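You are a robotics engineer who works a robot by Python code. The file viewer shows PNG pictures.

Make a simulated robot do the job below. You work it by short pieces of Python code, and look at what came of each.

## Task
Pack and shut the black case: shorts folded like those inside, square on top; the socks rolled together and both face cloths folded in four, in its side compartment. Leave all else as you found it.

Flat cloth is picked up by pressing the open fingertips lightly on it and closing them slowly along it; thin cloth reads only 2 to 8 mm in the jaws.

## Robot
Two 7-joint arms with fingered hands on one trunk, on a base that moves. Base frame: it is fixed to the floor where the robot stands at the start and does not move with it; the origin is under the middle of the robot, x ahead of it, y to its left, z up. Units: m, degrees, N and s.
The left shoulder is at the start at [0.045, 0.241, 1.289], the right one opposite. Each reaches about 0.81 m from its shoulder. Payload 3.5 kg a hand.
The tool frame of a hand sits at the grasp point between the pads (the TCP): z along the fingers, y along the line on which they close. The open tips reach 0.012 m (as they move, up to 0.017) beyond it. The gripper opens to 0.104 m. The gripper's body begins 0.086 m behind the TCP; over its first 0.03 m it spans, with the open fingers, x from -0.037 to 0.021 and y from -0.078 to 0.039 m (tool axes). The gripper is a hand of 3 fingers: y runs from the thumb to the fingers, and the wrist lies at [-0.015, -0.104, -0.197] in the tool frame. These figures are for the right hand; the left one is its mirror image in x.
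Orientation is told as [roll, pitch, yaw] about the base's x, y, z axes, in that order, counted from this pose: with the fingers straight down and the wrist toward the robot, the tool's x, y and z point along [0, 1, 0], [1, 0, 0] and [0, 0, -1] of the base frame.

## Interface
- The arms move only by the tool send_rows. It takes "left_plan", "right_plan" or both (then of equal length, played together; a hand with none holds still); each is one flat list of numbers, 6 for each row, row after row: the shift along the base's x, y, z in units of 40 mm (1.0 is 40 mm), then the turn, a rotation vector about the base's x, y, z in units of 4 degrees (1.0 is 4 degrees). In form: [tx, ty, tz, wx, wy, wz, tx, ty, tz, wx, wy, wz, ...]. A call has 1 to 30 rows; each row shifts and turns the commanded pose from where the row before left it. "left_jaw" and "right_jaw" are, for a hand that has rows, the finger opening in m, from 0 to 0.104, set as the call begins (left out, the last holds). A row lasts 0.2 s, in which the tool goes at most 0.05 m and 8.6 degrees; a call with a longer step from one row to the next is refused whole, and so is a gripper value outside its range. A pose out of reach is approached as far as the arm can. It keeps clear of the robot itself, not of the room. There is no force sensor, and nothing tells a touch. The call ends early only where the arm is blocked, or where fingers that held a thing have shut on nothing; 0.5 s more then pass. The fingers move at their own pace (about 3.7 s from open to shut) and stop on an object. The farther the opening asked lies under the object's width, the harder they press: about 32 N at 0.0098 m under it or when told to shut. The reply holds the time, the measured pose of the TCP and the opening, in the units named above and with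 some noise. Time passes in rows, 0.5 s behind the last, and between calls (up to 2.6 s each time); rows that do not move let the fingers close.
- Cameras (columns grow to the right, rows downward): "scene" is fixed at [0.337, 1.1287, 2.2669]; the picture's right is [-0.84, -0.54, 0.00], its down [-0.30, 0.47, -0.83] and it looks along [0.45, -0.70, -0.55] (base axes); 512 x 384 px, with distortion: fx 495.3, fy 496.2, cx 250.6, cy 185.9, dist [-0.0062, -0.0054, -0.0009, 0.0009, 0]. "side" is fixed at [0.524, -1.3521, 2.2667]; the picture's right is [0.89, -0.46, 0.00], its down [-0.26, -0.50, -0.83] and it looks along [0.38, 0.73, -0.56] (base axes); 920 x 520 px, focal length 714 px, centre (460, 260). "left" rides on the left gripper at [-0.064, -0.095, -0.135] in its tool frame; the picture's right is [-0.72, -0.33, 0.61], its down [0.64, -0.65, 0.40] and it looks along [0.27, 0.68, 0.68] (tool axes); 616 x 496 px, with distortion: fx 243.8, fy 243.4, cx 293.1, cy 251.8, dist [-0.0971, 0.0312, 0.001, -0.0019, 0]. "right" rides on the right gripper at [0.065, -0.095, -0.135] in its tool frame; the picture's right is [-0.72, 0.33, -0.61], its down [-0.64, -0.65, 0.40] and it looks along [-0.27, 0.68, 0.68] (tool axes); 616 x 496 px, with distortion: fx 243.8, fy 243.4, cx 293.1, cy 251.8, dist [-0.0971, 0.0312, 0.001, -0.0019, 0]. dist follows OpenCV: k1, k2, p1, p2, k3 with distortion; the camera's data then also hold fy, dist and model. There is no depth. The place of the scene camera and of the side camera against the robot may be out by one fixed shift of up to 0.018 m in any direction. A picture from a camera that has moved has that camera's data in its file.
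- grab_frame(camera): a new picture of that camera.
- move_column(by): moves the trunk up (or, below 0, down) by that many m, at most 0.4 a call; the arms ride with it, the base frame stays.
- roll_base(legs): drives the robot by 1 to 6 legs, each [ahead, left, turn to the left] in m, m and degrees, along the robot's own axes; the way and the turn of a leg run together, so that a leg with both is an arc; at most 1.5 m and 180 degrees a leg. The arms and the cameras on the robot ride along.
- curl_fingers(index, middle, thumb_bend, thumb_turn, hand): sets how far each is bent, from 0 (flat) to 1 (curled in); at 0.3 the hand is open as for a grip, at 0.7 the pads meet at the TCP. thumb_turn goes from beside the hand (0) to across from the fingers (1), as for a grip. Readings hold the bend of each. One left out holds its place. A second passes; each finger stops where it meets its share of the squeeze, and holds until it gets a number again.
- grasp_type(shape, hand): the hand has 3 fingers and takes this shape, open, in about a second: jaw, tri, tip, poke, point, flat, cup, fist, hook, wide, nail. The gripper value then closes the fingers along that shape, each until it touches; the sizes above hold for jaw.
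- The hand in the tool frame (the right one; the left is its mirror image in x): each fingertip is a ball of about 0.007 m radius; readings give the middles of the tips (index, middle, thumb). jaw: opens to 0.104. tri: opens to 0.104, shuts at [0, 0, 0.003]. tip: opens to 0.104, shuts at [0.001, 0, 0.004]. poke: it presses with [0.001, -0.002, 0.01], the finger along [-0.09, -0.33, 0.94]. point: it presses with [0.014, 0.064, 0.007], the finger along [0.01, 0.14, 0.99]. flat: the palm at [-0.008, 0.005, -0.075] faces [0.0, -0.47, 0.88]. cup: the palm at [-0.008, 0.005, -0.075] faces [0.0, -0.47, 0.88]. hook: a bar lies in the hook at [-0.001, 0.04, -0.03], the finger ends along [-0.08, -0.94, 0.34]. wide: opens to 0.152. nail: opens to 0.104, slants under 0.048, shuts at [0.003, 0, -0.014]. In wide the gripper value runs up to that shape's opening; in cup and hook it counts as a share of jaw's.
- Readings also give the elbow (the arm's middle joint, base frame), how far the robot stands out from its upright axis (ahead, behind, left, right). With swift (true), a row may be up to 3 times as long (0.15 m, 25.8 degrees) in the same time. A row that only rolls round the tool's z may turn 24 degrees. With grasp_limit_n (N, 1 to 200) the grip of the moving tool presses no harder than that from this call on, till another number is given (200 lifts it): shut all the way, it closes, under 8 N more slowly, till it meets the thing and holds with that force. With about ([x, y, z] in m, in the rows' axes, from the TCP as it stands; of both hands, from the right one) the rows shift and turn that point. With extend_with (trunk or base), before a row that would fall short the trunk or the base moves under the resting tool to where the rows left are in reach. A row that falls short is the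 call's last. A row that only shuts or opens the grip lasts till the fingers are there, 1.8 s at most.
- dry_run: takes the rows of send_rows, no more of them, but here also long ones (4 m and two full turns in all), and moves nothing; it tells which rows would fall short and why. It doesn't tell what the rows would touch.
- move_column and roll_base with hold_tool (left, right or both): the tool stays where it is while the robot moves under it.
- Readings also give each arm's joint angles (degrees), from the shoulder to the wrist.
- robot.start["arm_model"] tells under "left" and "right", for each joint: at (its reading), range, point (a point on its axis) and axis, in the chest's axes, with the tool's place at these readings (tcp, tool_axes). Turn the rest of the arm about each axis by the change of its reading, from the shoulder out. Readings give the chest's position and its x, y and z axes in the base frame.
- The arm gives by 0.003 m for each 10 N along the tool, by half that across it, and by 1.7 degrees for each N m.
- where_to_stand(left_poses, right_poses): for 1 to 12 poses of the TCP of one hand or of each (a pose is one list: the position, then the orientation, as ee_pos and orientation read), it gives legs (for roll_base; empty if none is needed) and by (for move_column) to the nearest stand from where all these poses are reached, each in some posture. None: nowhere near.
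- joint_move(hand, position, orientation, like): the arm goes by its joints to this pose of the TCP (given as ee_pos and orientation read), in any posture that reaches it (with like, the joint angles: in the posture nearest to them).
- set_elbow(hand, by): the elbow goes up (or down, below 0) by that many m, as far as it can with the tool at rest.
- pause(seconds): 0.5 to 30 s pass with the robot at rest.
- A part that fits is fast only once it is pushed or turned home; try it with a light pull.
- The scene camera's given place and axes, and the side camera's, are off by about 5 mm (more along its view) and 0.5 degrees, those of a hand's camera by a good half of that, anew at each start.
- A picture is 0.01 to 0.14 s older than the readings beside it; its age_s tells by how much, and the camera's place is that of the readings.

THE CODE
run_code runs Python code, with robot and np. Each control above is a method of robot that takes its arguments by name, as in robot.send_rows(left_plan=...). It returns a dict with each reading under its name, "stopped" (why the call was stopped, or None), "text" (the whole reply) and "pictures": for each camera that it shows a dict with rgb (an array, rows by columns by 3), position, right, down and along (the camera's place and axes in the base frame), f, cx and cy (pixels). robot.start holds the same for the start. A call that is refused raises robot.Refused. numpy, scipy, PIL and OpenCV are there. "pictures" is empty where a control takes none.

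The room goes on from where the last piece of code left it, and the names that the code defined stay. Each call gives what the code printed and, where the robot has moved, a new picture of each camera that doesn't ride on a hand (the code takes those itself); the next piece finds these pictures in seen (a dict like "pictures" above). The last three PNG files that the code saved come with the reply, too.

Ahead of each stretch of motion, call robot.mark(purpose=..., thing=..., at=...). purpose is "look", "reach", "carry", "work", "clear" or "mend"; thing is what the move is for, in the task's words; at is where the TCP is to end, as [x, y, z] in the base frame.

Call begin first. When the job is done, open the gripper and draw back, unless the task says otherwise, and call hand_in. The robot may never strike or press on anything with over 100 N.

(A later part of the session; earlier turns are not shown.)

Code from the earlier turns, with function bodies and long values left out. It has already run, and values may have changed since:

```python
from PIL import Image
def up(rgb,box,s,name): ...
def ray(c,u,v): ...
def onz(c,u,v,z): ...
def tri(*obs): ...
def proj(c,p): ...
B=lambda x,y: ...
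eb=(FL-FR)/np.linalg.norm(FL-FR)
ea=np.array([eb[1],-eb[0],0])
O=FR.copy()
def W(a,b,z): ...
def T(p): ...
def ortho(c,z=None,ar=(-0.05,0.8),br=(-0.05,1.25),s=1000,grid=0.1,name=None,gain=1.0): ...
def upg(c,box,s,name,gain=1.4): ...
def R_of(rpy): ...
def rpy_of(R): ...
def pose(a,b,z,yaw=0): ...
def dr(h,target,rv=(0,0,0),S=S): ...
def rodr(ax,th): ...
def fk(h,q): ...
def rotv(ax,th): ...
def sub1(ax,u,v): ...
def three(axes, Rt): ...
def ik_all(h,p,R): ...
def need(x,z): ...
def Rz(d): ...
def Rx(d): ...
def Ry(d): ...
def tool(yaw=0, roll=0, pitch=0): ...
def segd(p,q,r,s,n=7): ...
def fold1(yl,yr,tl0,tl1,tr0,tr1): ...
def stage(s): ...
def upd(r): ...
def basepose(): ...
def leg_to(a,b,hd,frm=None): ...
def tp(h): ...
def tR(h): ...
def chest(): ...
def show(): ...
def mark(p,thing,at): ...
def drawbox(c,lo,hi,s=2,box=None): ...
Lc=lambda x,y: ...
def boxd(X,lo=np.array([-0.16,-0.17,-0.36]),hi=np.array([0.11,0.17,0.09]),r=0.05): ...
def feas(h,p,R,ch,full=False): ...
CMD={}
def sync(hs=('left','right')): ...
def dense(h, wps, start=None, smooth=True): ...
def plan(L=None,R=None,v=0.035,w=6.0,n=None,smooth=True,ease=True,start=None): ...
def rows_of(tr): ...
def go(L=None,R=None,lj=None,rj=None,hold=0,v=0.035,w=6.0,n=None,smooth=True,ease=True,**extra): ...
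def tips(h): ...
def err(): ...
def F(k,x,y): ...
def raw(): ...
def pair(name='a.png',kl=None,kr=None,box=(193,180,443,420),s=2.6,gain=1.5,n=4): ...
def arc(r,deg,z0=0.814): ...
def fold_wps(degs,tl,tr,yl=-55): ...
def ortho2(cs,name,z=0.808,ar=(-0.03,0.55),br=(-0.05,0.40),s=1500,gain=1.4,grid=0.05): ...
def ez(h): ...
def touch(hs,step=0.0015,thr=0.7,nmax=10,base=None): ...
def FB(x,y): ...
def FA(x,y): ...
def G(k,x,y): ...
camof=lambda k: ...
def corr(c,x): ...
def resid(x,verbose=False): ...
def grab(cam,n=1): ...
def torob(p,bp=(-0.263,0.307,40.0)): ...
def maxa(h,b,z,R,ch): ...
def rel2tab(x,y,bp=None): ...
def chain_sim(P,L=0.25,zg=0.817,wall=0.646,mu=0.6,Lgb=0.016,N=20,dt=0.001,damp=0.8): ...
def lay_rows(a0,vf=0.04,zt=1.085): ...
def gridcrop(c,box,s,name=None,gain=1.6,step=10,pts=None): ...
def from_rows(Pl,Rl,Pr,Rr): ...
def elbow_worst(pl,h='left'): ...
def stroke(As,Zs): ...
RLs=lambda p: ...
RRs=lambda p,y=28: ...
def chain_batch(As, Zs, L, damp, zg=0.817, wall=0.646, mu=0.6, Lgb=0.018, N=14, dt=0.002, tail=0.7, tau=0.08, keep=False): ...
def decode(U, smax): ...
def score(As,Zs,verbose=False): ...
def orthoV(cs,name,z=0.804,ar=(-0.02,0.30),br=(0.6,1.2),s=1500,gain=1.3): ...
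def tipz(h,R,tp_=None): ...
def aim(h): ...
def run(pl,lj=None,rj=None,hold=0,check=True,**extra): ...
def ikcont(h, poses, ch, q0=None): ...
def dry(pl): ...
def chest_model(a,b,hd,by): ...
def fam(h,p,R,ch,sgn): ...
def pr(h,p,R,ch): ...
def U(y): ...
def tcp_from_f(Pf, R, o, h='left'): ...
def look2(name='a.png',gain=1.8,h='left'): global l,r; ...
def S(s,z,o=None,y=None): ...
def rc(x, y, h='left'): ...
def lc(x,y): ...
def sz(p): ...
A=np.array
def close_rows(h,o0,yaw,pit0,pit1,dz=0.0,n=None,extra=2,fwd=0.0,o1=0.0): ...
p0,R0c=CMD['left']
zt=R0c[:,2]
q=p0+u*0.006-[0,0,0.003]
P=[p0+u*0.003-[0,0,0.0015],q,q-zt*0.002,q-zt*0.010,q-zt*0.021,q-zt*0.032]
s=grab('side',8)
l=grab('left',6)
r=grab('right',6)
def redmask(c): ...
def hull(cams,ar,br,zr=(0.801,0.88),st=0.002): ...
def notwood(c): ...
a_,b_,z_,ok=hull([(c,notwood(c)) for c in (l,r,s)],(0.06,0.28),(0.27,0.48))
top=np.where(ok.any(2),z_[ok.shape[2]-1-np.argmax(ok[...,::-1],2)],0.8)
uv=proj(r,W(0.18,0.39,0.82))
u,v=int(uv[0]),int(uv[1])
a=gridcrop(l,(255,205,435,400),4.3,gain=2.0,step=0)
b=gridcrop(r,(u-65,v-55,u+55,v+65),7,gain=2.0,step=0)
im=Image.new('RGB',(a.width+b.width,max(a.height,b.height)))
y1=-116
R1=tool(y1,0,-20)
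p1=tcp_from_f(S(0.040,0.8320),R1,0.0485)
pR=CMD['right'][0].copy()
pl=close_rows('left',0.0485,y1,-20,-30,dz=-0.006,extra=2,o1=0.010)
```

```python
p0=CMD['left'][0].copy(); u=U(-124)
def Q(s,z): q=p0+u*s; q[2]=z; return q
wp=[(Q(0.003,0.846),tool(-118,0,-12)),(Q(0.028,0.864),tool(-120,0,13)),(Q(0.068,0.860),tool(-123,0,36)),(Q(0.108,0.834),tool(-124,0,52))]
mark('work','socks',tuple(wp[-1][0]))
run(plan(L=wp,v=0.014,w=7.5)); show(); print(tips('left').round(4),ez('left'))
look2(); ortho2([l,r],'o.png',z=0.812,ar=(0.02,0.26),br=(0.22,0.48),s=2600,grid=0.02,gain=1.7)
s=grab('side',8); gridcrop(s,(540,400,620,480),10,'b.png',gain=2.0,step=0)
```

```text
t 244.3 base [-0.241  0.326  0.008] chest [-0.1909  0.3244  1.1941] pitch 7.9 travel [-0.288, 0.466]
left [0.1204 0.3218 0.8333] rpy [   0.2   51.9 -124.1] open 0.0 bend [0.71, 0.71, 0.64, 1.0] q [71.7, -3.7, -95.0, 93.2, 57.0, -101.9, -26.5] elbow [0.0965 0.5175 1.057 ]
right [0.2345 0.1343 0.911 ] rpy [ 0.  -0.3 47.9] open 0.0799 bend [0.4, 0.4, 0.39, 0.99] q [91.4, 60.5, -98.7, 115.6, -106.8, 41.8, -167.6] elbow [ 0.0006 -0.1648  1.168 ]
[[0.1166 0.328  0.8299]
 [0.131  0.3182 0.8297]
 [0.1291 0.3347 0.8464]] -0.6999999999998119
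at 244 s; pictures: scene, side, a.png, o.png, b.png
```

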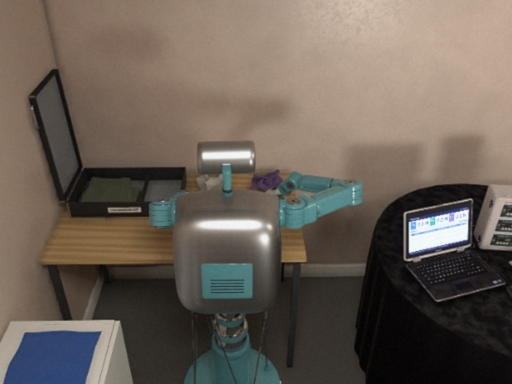

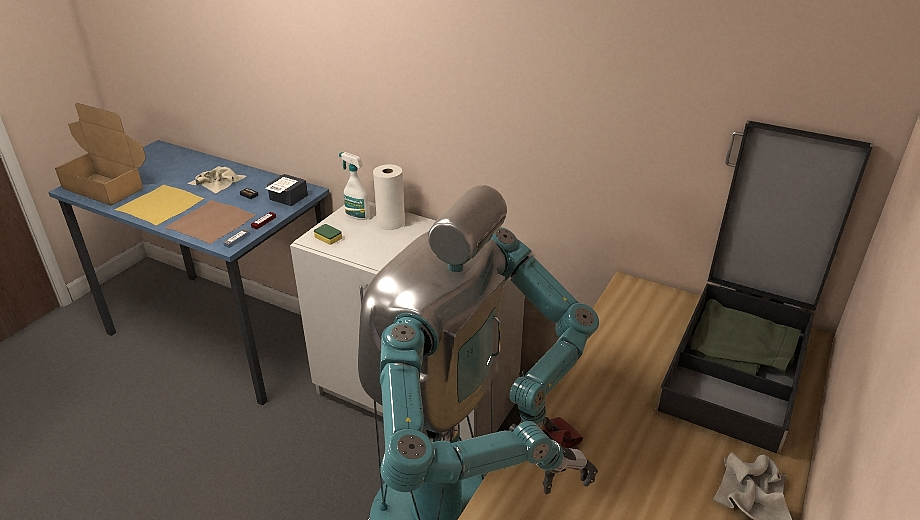

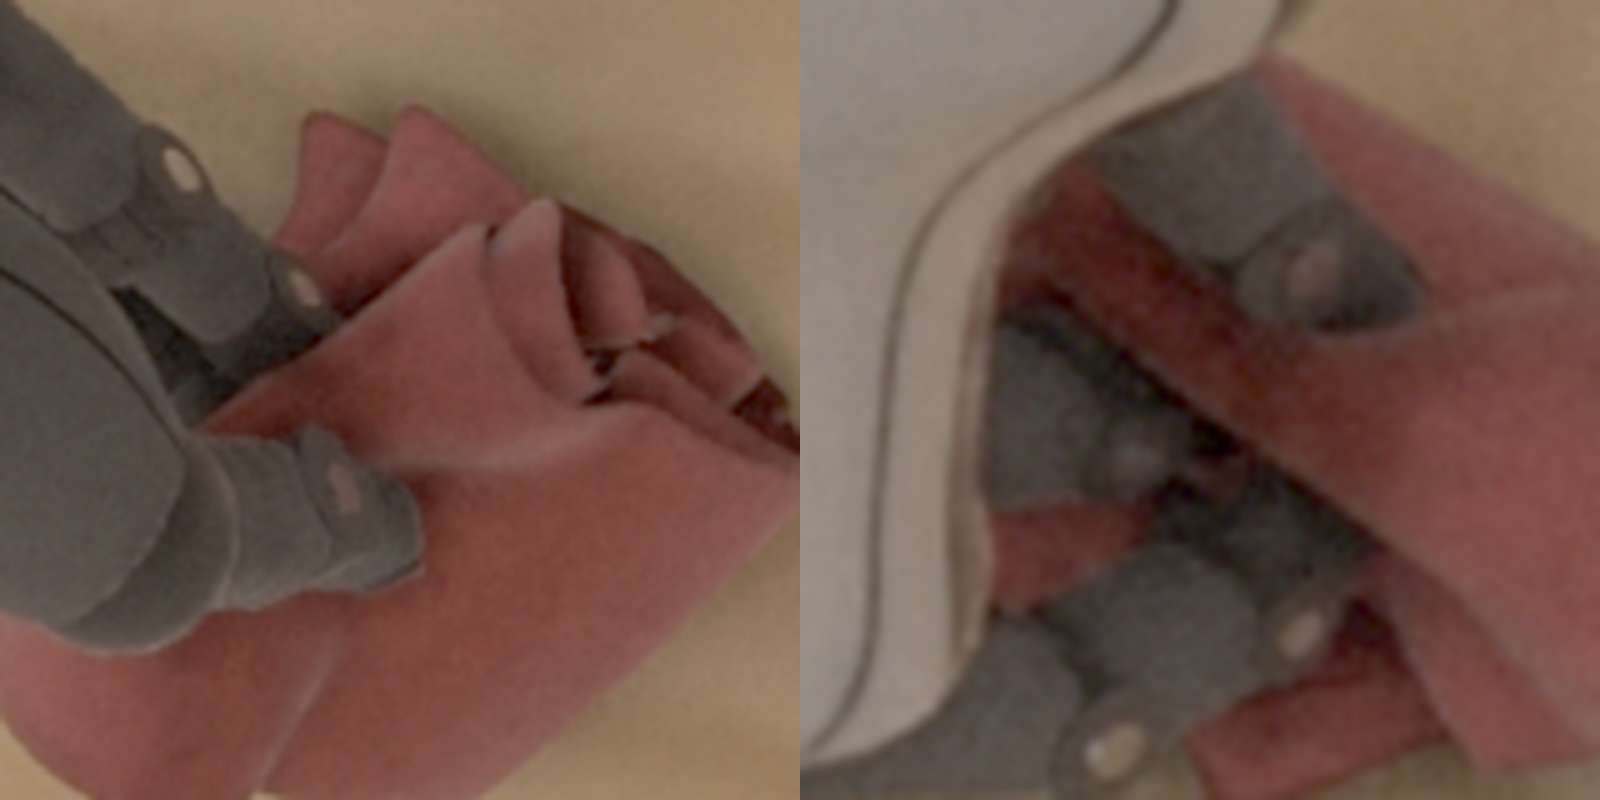

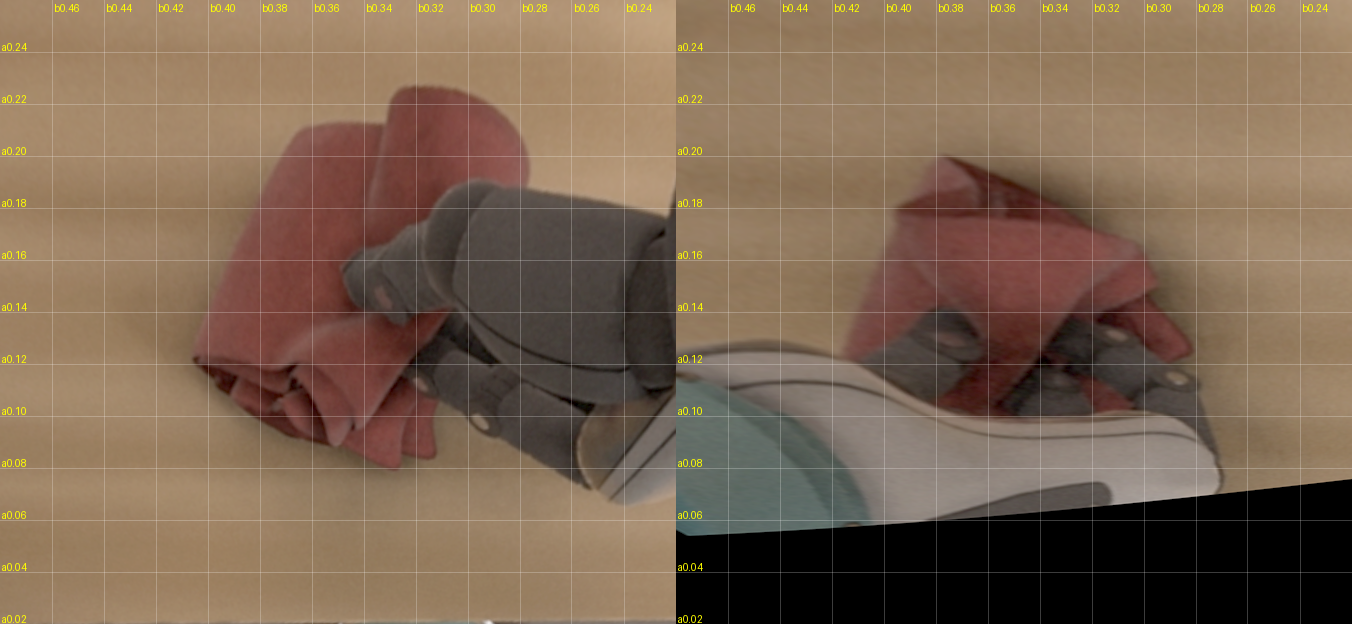

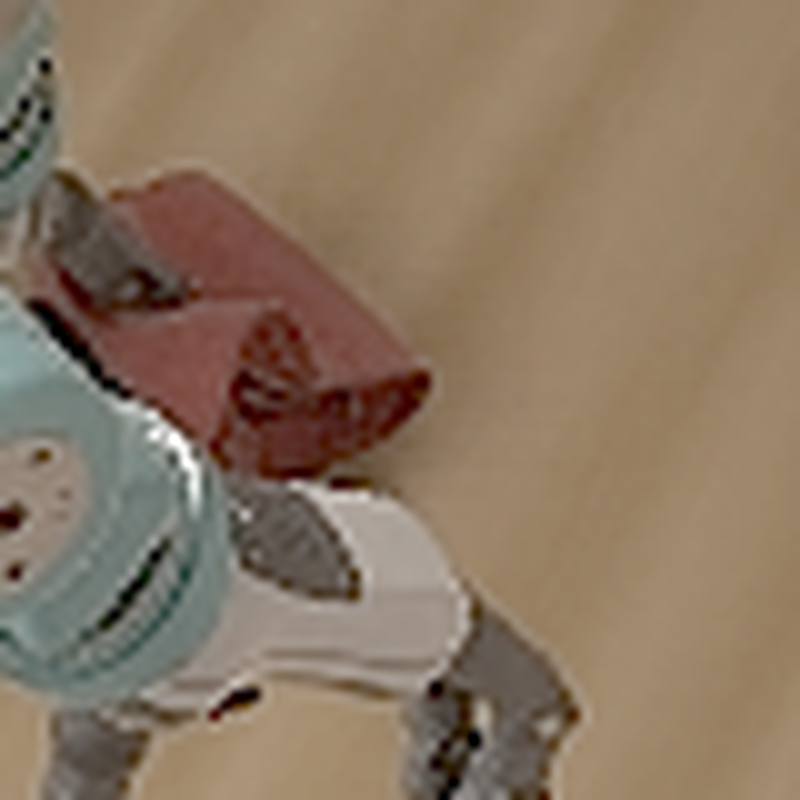

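```python
p0,R0c=CMD['left']; zt=R0c[:,2]; yt=R0c[:,1]; u=U(-124)
mark('clear','socks',(0.145,0.36,0.89))
q=p0+u*0.004-[0,0,0.002]
P=[p0+u*0.002-[0,0,0.001],q,q-zt*0.001,q-zt*0.006,q-zt*0.016,q-zt*0.030]
run(from_rows(P,[R0c]*6,None,None),lj=0.028)
go(L=[(A([0.115,0.312,0.888]),tool(-123,0,28)),(A([0.146,0.362,0.892]),tool(-120,0,-4))],lj=0.07,v=0.022,w=7.5); show()
l=grab('left',6); r=grab('right',6); s=grab('side',8)
ortho2([l,r,s],'o.png',z=0.812,ar=(0.02,0.26),br=(0.22,0.46),s=2600,grid=0.02,gain=1.7)
uv=proj(r,W(0.14,0.35,0.82)); u,v=int(uv[0]),int(uv[1])
a=gridcrop(l,(255,205,435,400),4.3,gain=2.0,step=0); b=gridcrop(r,(u-65,v-55,u+55,v+65),7,gain=2.0,step=0)
im=Image.new('RGB',(a.width+b.width,max(a.height,b.height))); im.paste(a,(0,0)); im.paste(b,(a.width,0)); im.save('a.png')
gridcrop(s,(530,400,610,480),10,'b.png',gain=2.0,step=0)
```

```text
left max step 0.014 0.0
t 248.4 base [-0.241  0.326  0.008] chest [-0.1909  0.3244  1.1942] pitch 7.9 travel [-0.288, 0.466]
left [0.1452 0.3606 0.8915] rpy [   0.2   -4.1 -119.9] open 0.069 bend [0.43, 0.43, 0.45, 1.0] q [60.7, 27.7, -61.6, 99.9, 93.8, -80.7, -58.5] elbow [0.059  0.6823 1.034 ]
right [0.2345 0.134  0.9109] rpy [ 0.  -0.3 47.9] open 0.0799 bend [0.4, 0.4, 0.39, 0.99] q [91.4, 60.5, -98.7, 115.6, -106.8, 41.7, -167.6] elbow [ 0.0006 -0.1648  1.168 ]
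at 248 s; pictures: scene, side, o.png, a.png, b.png
```

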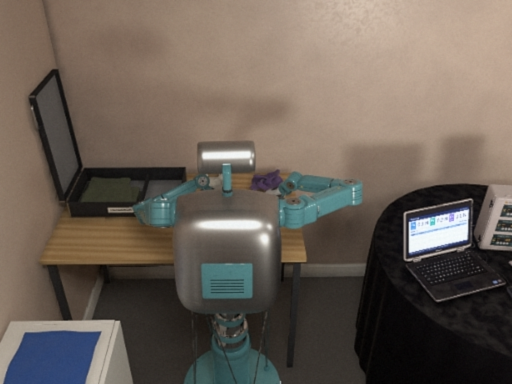

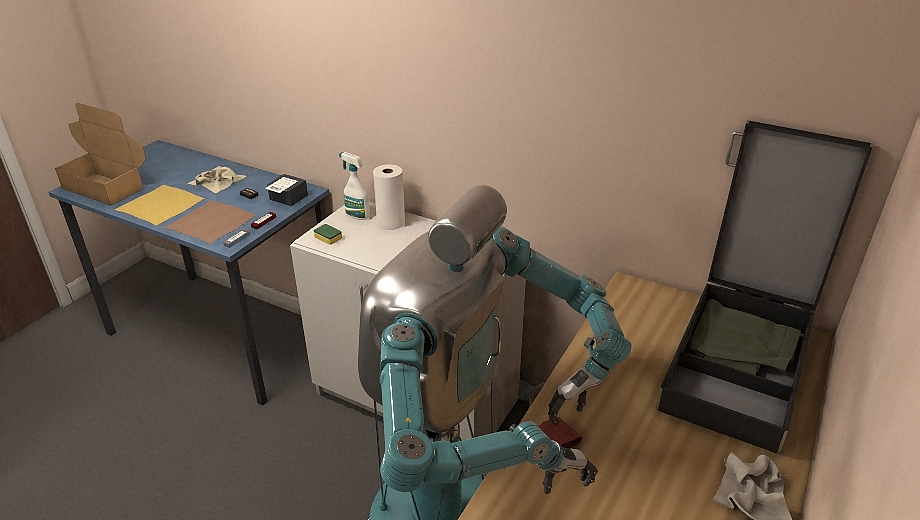

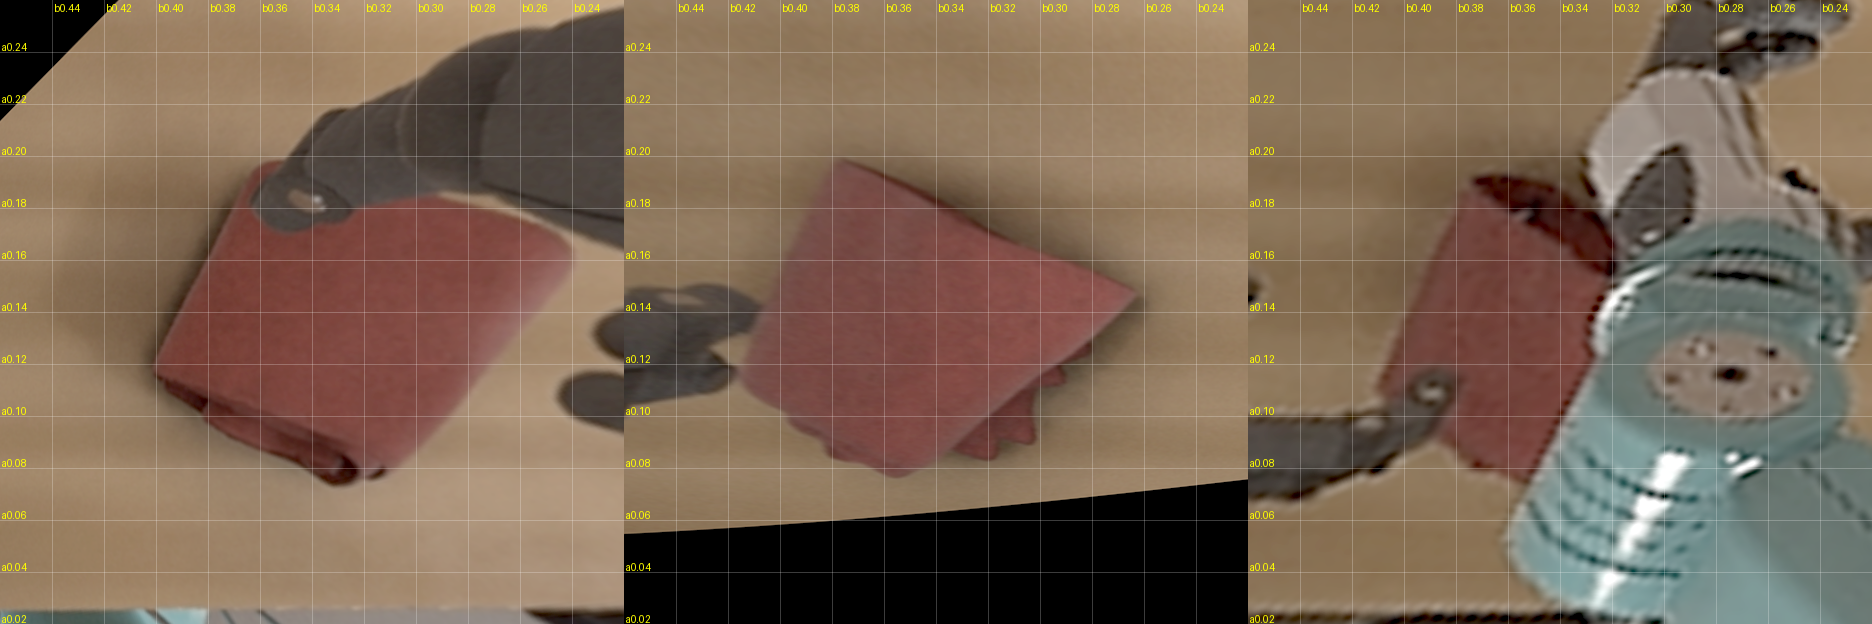

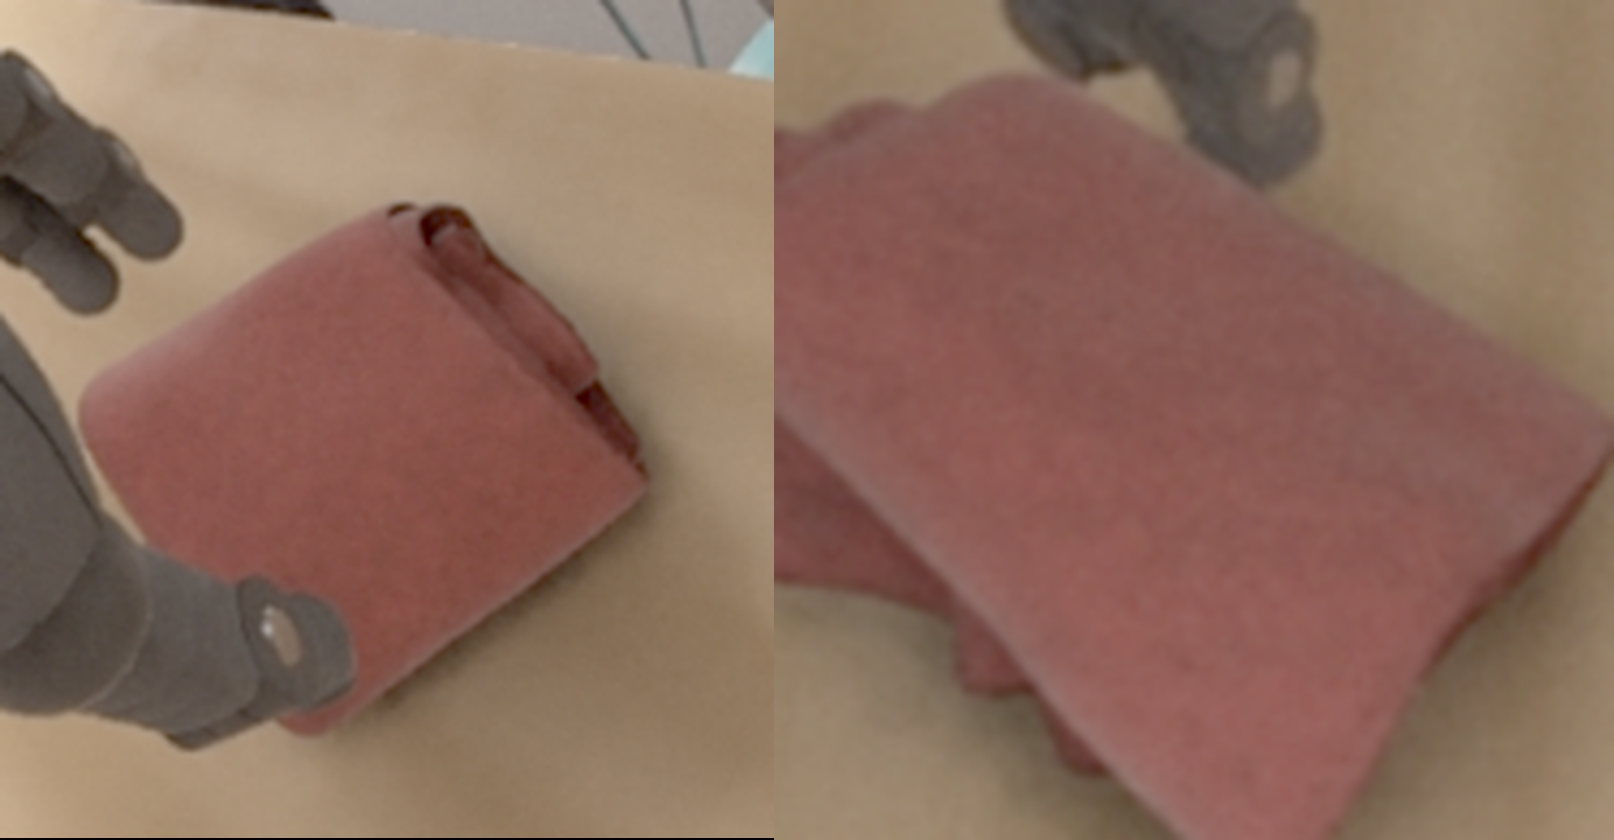

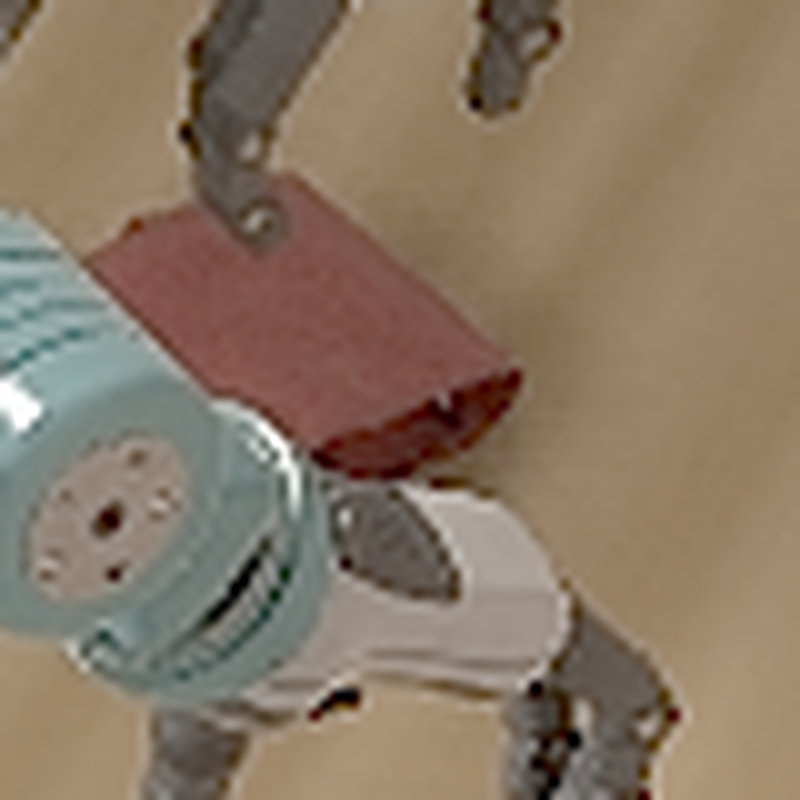

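```python
y1=-120; cuff=np.array([0.152,0.3845,0])
R1=tool(y1,0,-18); p1=tcp_from_f(S(0.050,0.8320),R1,0.056); print(p1)
mark('reach','socks',tuple(p1))
go(L=[(p1+[0.002,0.004,0.026],R1),(p1,R1)],lj=0.056,v=0.018)
show(); print(tips('left').round(4),ez('left'))
look2('b.png')
pl=close_rows('left',0.056,y1,-18,-30,dz=-0.006,extra=2,o1=0.012,fwd=-0.004)
mark('work','socks',(0.165,0.39,0.845))
run(pl,lj=0.0); show(); print(tips('left').round(4),ez('left'))
look2('a.png')
```

```text
[0.142  0.3722 0.8245]
t 249.9 base [-0.241  0.326  0.008] chest [-0.191   0.3244  1.1943] pitch 7.9 travel [-0.288, 0.466]
left [0.1413 0.3704 0.8246] rpy [   0.1  -18.  -119.9] open 0.0558 bend [0.48, 0.49, 0.49, 1.0] q [49.4, 28.2, -57.7, 86.7, 102.3, -77.6, -80.0] elbow [0.0243 0.6857 0.994 ]
right [0.2345 0.1343 0.9109] rpy [ 0.  -0.3 47.9] open 0.0799 bend [0.4, 0.4, 0.39, 0.99] q [91.4, 60.5, -98.7, 115.6, -106.9, 41.7, -167.6] elbow [ 0.0006 -0.1648  1.168 ]
[[0.1188 0.3431 0.8318]
 [0.1335 0.3356 0.8314]
 [0.1577 0.3988 0.8105]] 0.08689699609021329
left max step 0.0027 1.5
t 252.5 base [-0.241  0.326  0.008] chest [-0.1912  0.3243  1.1943] pitch 7.9 travel [-0.288, 0.466]
left [0.1325 0.3554 0.8242] rpy [   0.4  -30.1 -119.9] open 0.0089 bend [0.66, 0.67, 0.64, 1.0] q [45.1, 25.5, -53.7, 79.6, 111.0, -79.6, -89.1] elbow [0.0131 0.6739 0.977 ]
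right [0.2343 0.1342 0.911 ] rpy [ 0.  -0.3 47.9] open 0.0799 bend [0.4, 0.4, 0.39, 0.99] q [91.4, 60.5, -98.7, 115.6, -106.9, 41.7, -167.6] elbow [ 0.0006 -0.1648  1.168 ]
[[0.1228 0.3496 0.8237]
 [0.1368 0.34   0.8266]
 [0.1385 0.3661 0.8134]] 1.6689110867545986
at 253 s; pictures: scene, side, b.png, a.png
```

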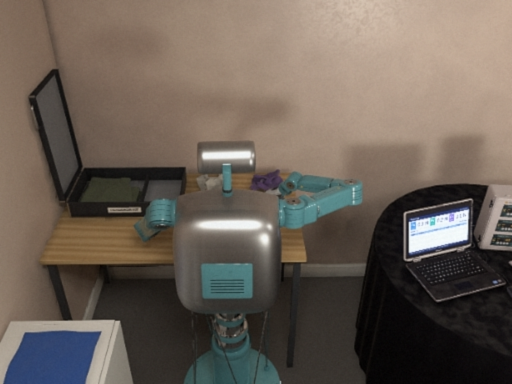

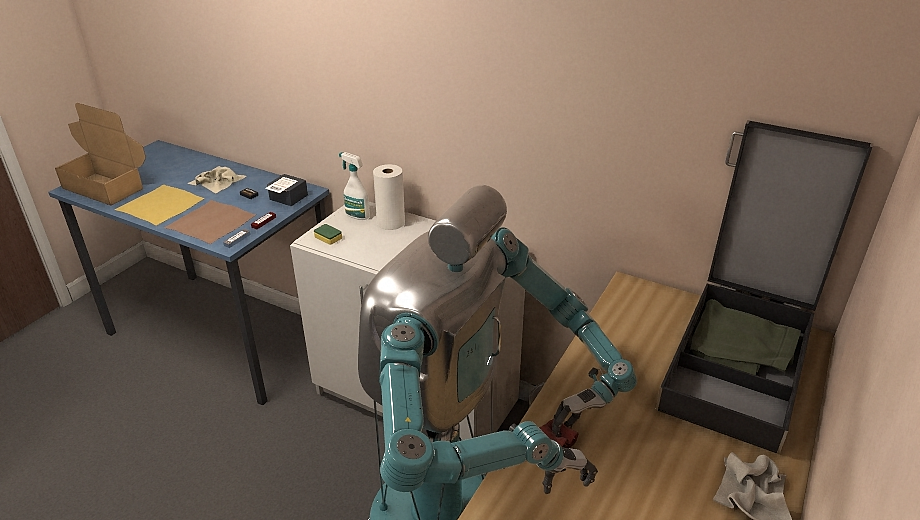

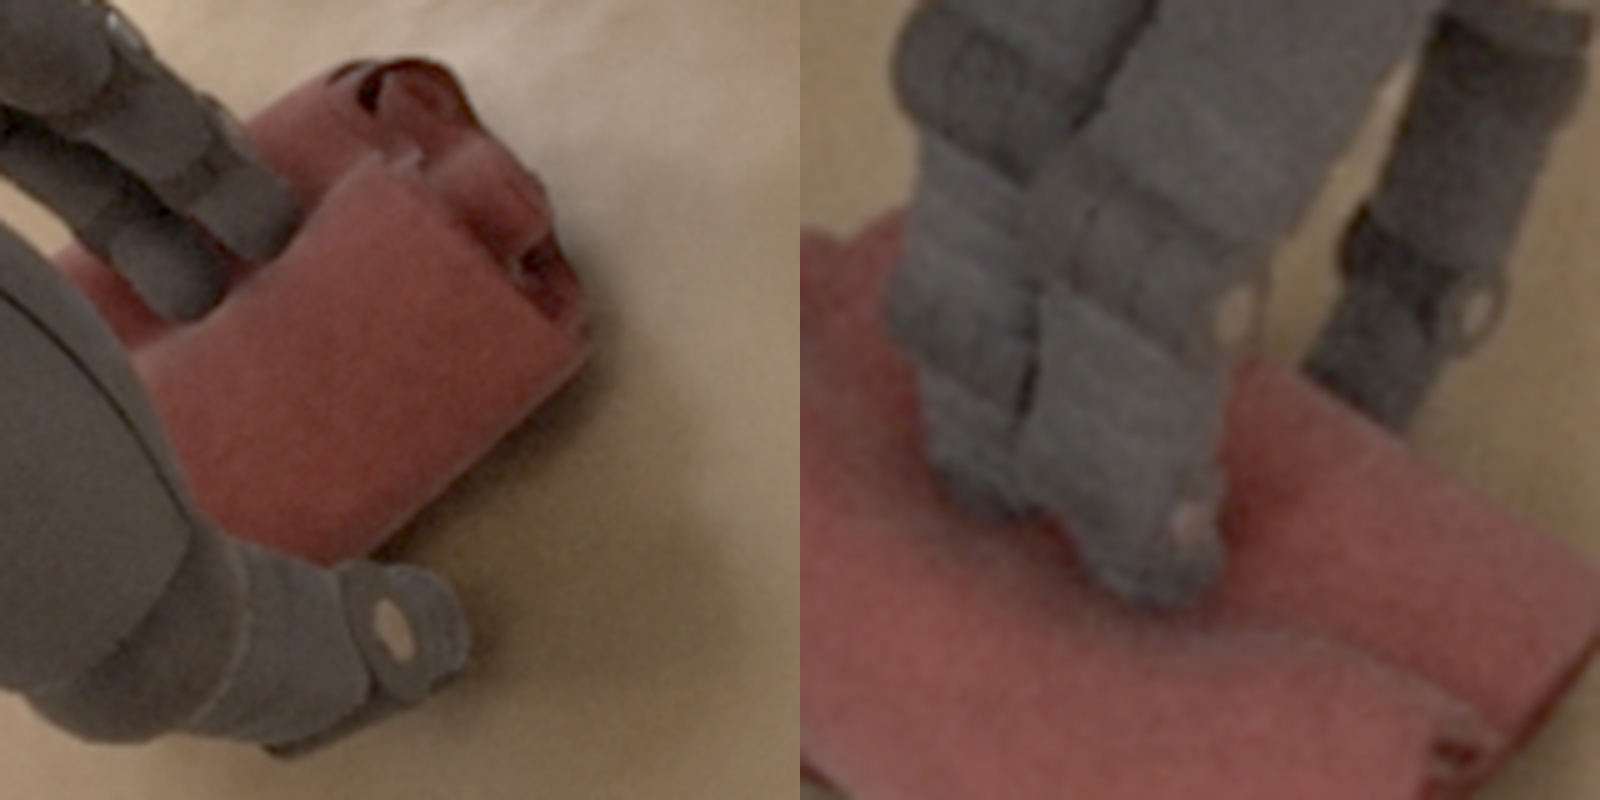

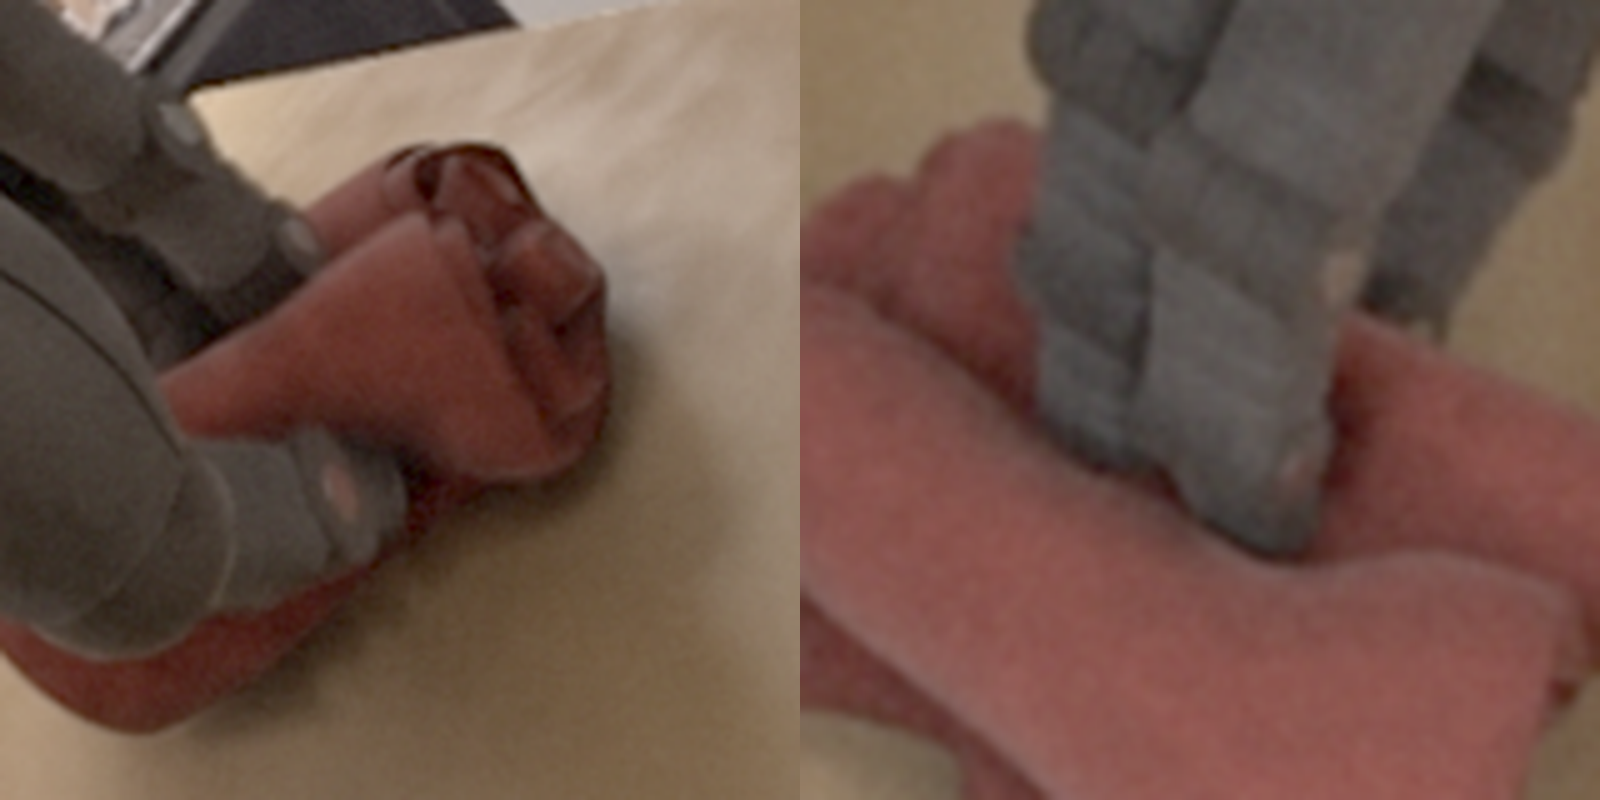

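```python
pS=A([0.195,0.465,0.827]); yy=-108; u=U(yy)
def Q(s,z): q=pS+u*s; q[2]=z; return q
wp=[(pS,tool(yy,0,-27)),(Q(0.002,0.846),tool(yy,0,-10)),(Q(0.022,0.861),tool(yy,0,13)),(Q(0.050,0.859),tool(yy,0,32)),(Q(0.074,0.844),tool(yy,0,47))]
mark('work','socks',tuple(wp[-1][0]))
run(plan(L=wp,v=[0.025,0.014,0.014,0.014,0.014],w=7.5)); show(); print(tips('left').round(4),ez('left'))
def look3(c0,ar,br):
    global l,r,s
    l=grab('left',6); r=grab('right',6); s=grab('side',8)
    ortho2([l,r,s],'o.png',z=0.812,ar=ar,br=br,s=2600,grid=0.02,gain=1.7)
    uv=proj(r,W(*c0)); u,v=int(uv[0]),int(uv[1])
    a=gridcrop(l,(235,205,435,400),4.3,gain=2.0,step=0); b=gridcrop(r,(u-60,v-60,u+60,v+60),7,gain=2.0,step=0)
    im=Image.new('RGB',(a.width+b.width,max(a.height,b.height))); im.paste(a,(0,0)); im.paste(b,(a.width,0)); im.save('a.png')
    uv=proj(s,W(*c0)); u,v=int(uv[0]),int(uv[1]); gridcrop(s,(u-35,v-35,u+35,v+35),11,'b.png',gain=2.0,step=0)
look3((0.18,0.42,0.82),(0.07,0.31),(0.30,0.54))
```

```text
t 256.8 base [-0.241  0.326  0.008] chest [-0.1906  0.3243  1.1932] pitch 7.9 travel [-0.288, 0.466]
left [0.1708 0.3925 0.8439] rpy [   0.3   46.9 -107.9] open 0.0 bend [0.67, 0.7, 0.66, 1.0] q [70.8, 10.5, -84.3, 94.8, 59.0, -101.3, -26.3] elbow [0.0994 0.5919 1.056 ]
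right [0.2345 0.1341 0.9109] rpy [ 0.  -0.3 47.9] open 0.0799 bend [0.4, 0.4, 0.39, 0.99] q [91.5, 60.6, -98.6, 115.8, -106.8, 41.9, -167.5] elbow [ 0.0006 -0.1648  1.167 ]
[[0.1652 0.3948 0.837 ]
 [0.1842 0.3873 0.8391]
 [0.1757 0.4053 0.8528]] -0.09999999999998899
at 257 s; pictures: scene, side, o.png, a.png, b.png
```

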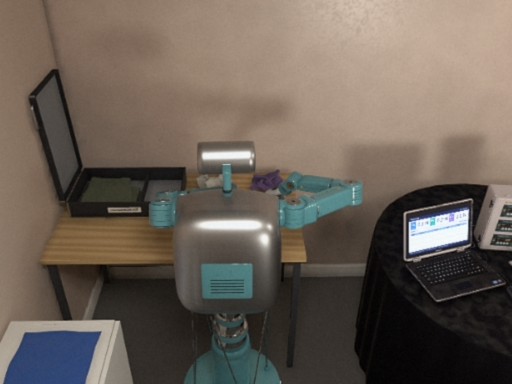

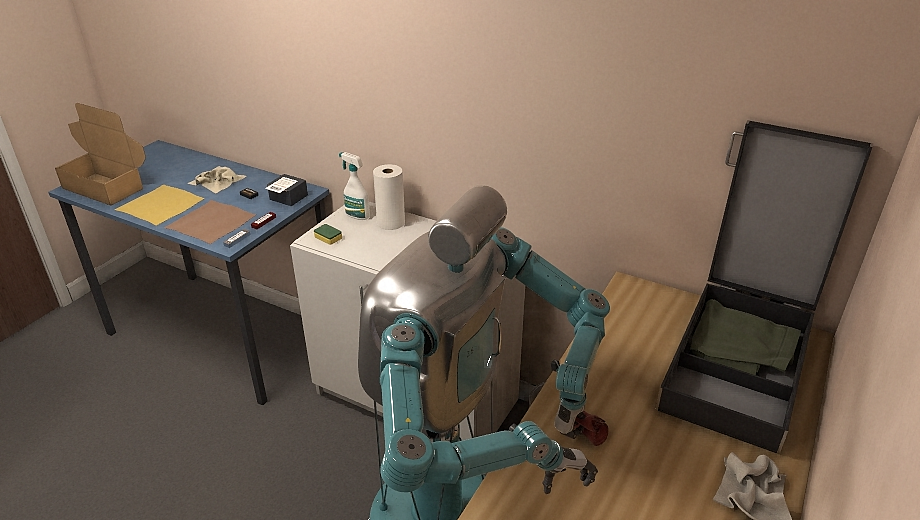

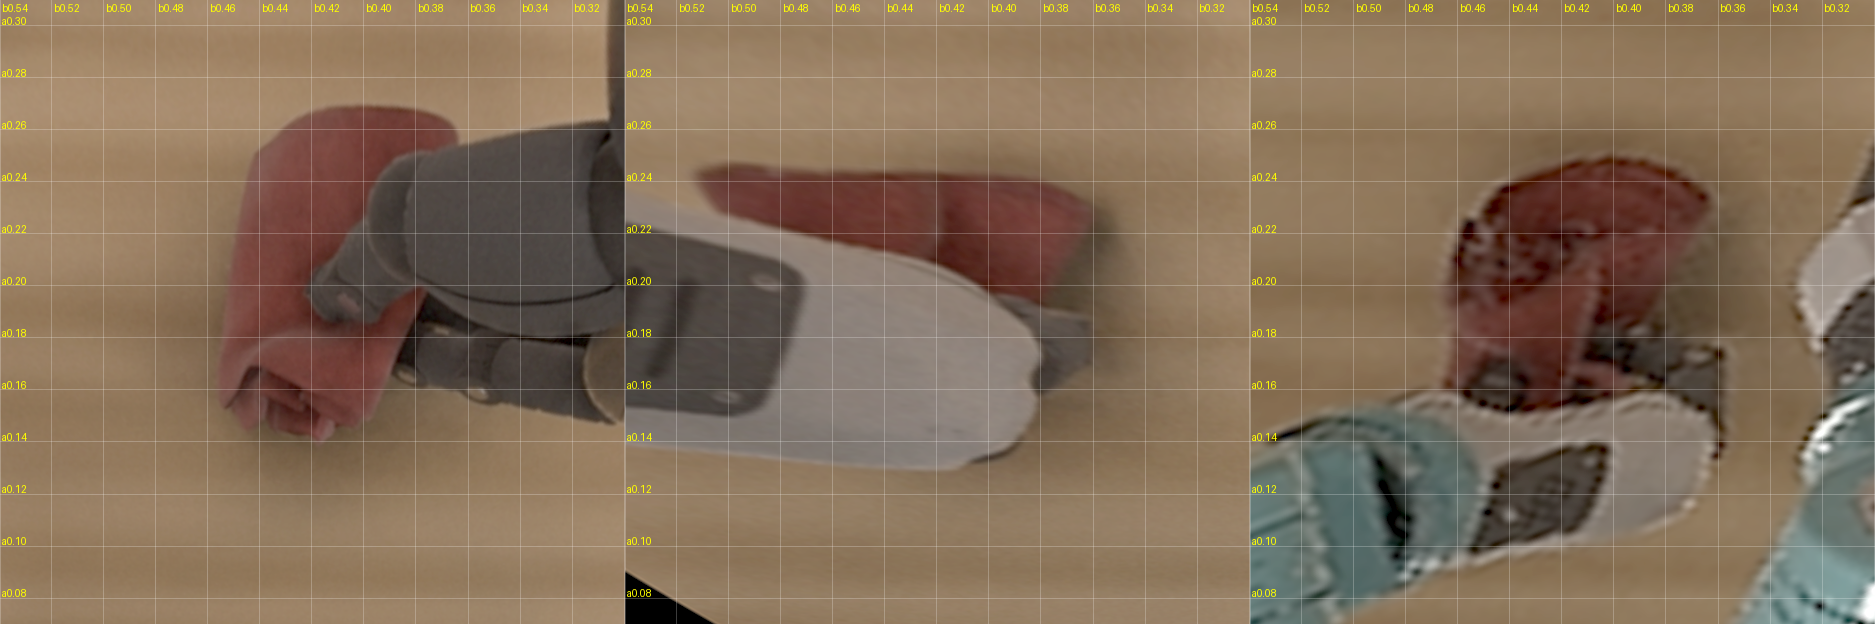

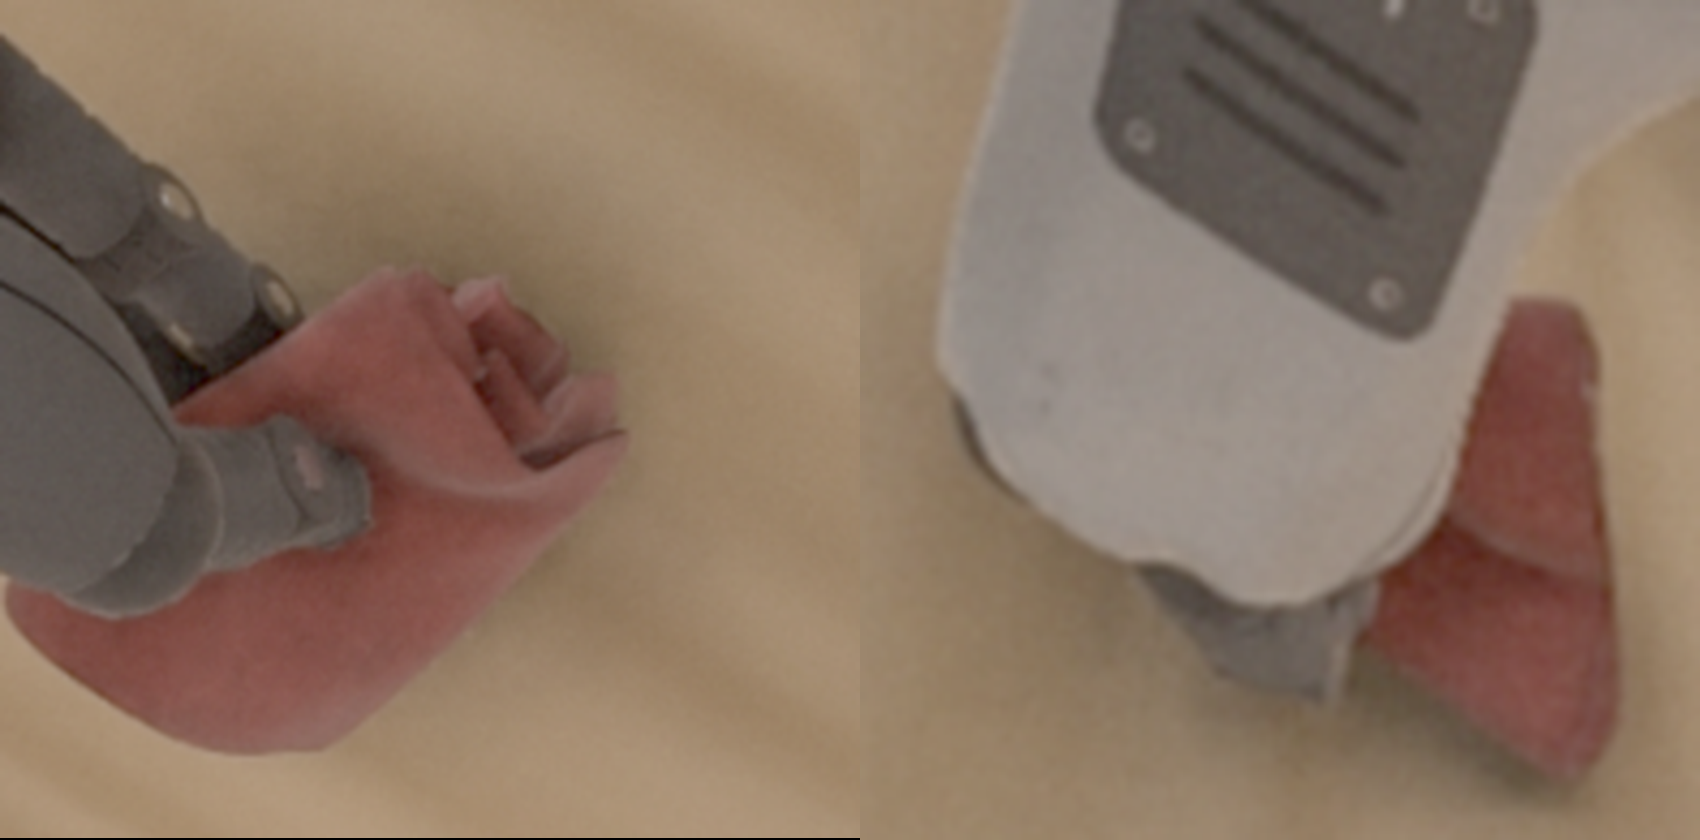

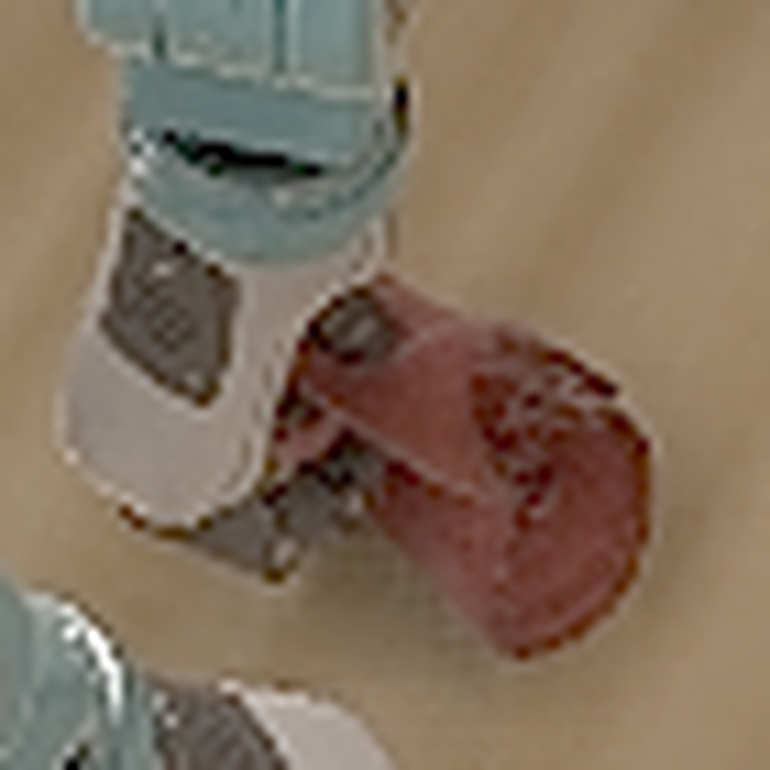

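```python
im=Image.new('RGB',(1232,496)); im.paste(gridcrop(l,(0,0,616,496),1,step=0),(0,0)); im.paste(gridcrop(r,(0,0,616,496),1,step=0),(616,0)); im.save('a.png')
gridcrop(s,(640,330,860,520),5,'b.png',gain=2.0,step=0)
for st in [(-0.241,0.326,0,-0.096),(-0.15,0.38,0,-0.096),(-0.15,0.38,0,-0.17),(-0.15,0.33,0,-0.25)]:
    ch=chest_model(*st); print(st,ch[0].round(3))
    for p,y,pt in [((0.40,0.727,0.85),-90,47),((0.40,0.69,0.93),-90,47),((0.58,0.727,0.85),-90,47),((0.40,0.727,0.85),-80,40)]:
        print('  ',p,y,pt,pr('left',np.array(p),tool(y,0,pt),ch))
```

```text
(-0.241, 0.326, 0, -0.096) [-0.192  0.326  1.194]
   (0.4, 0.727, 0.85) -90 47 -- | --
   (0.4, 0.69, 0.93) -90 47 -- | --
   (0.58, 0.727, 0.85) -90 47 -- | --
   (0.4, 0.727, 0.85) -80 40 -- | --
(-0.15, 0.38, 0, -0.096) [-0.101  0.38   1.194]
   (0.4, 0.727, 0.85) -90 47 m39 [91, 35, -106, 68, -96, 76, 125] | m39 [91, 35, -106, 68, 84, -76, -55]
   (0.4, 0.69, 0.93) -90 47 m33 [104, 33, -110, 74, -88, 81, 130] | m33 [104, 33, -110, 74, 92, -81, -50]
   (0.58, 0.727, 0.85) -90 47 -- | --
   (0.4, 0.727, 0.85) -80 40 m41 [91, 37, -103, 64, -90, 74, 128] | m41 [91, 37, -103, 64, 90, -74, -52]
(-0.15, 0.38, 0, -0.17) [-0.076  0.38   1.12 ]
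   (0.4, 0.727, 0.85) -90 47 m34 [109, 41, -113, 82, -90, 80, 130] | m34 [109, 41, -113, 82, 90, -80, -50]
   (0.4, 0.69, 0.93) -90 47 m28 [120, 37, -114, 83, -81, 86, 133] | m28 [120, 37, -114, 83, 99, -86, -47]
   (0.58, 0.727, 0.85) -90 47 -- | --
   (0.4, 0.727, 0.85) -80 40 m36 [109, 43, -111, 78, -84, 77, 134] | m36 [109, 43, -111, 78, 96, -77, -46]
(-0.15, 0.33, 0, -0.25) [-0.045  0.33   1.04 ]
   (0.4, 0.727, 0.85) -90 47 m28 [129, 51, -118, 91, -84, 86, 126] | m28 [129, 51, -118, 91, 96, -86, -54]
   (0.4, 0.69, 0.93) -90 47 m23 [142, 43, -123, 88, -73, 90, 127] | m23 [142, 43, -123, 88, 107, -90, -53]
   (0.58, 0.727, 0.85) -90 47 -- | --
   (0.4, 0.727, 0.85) -80 40 m30 [129, 53, -116, 86, -79, 84, 130] | m30 [129, 53, -116, 86, 101, -84, -50]
at 257 s; pictures: a.png, b.png
```

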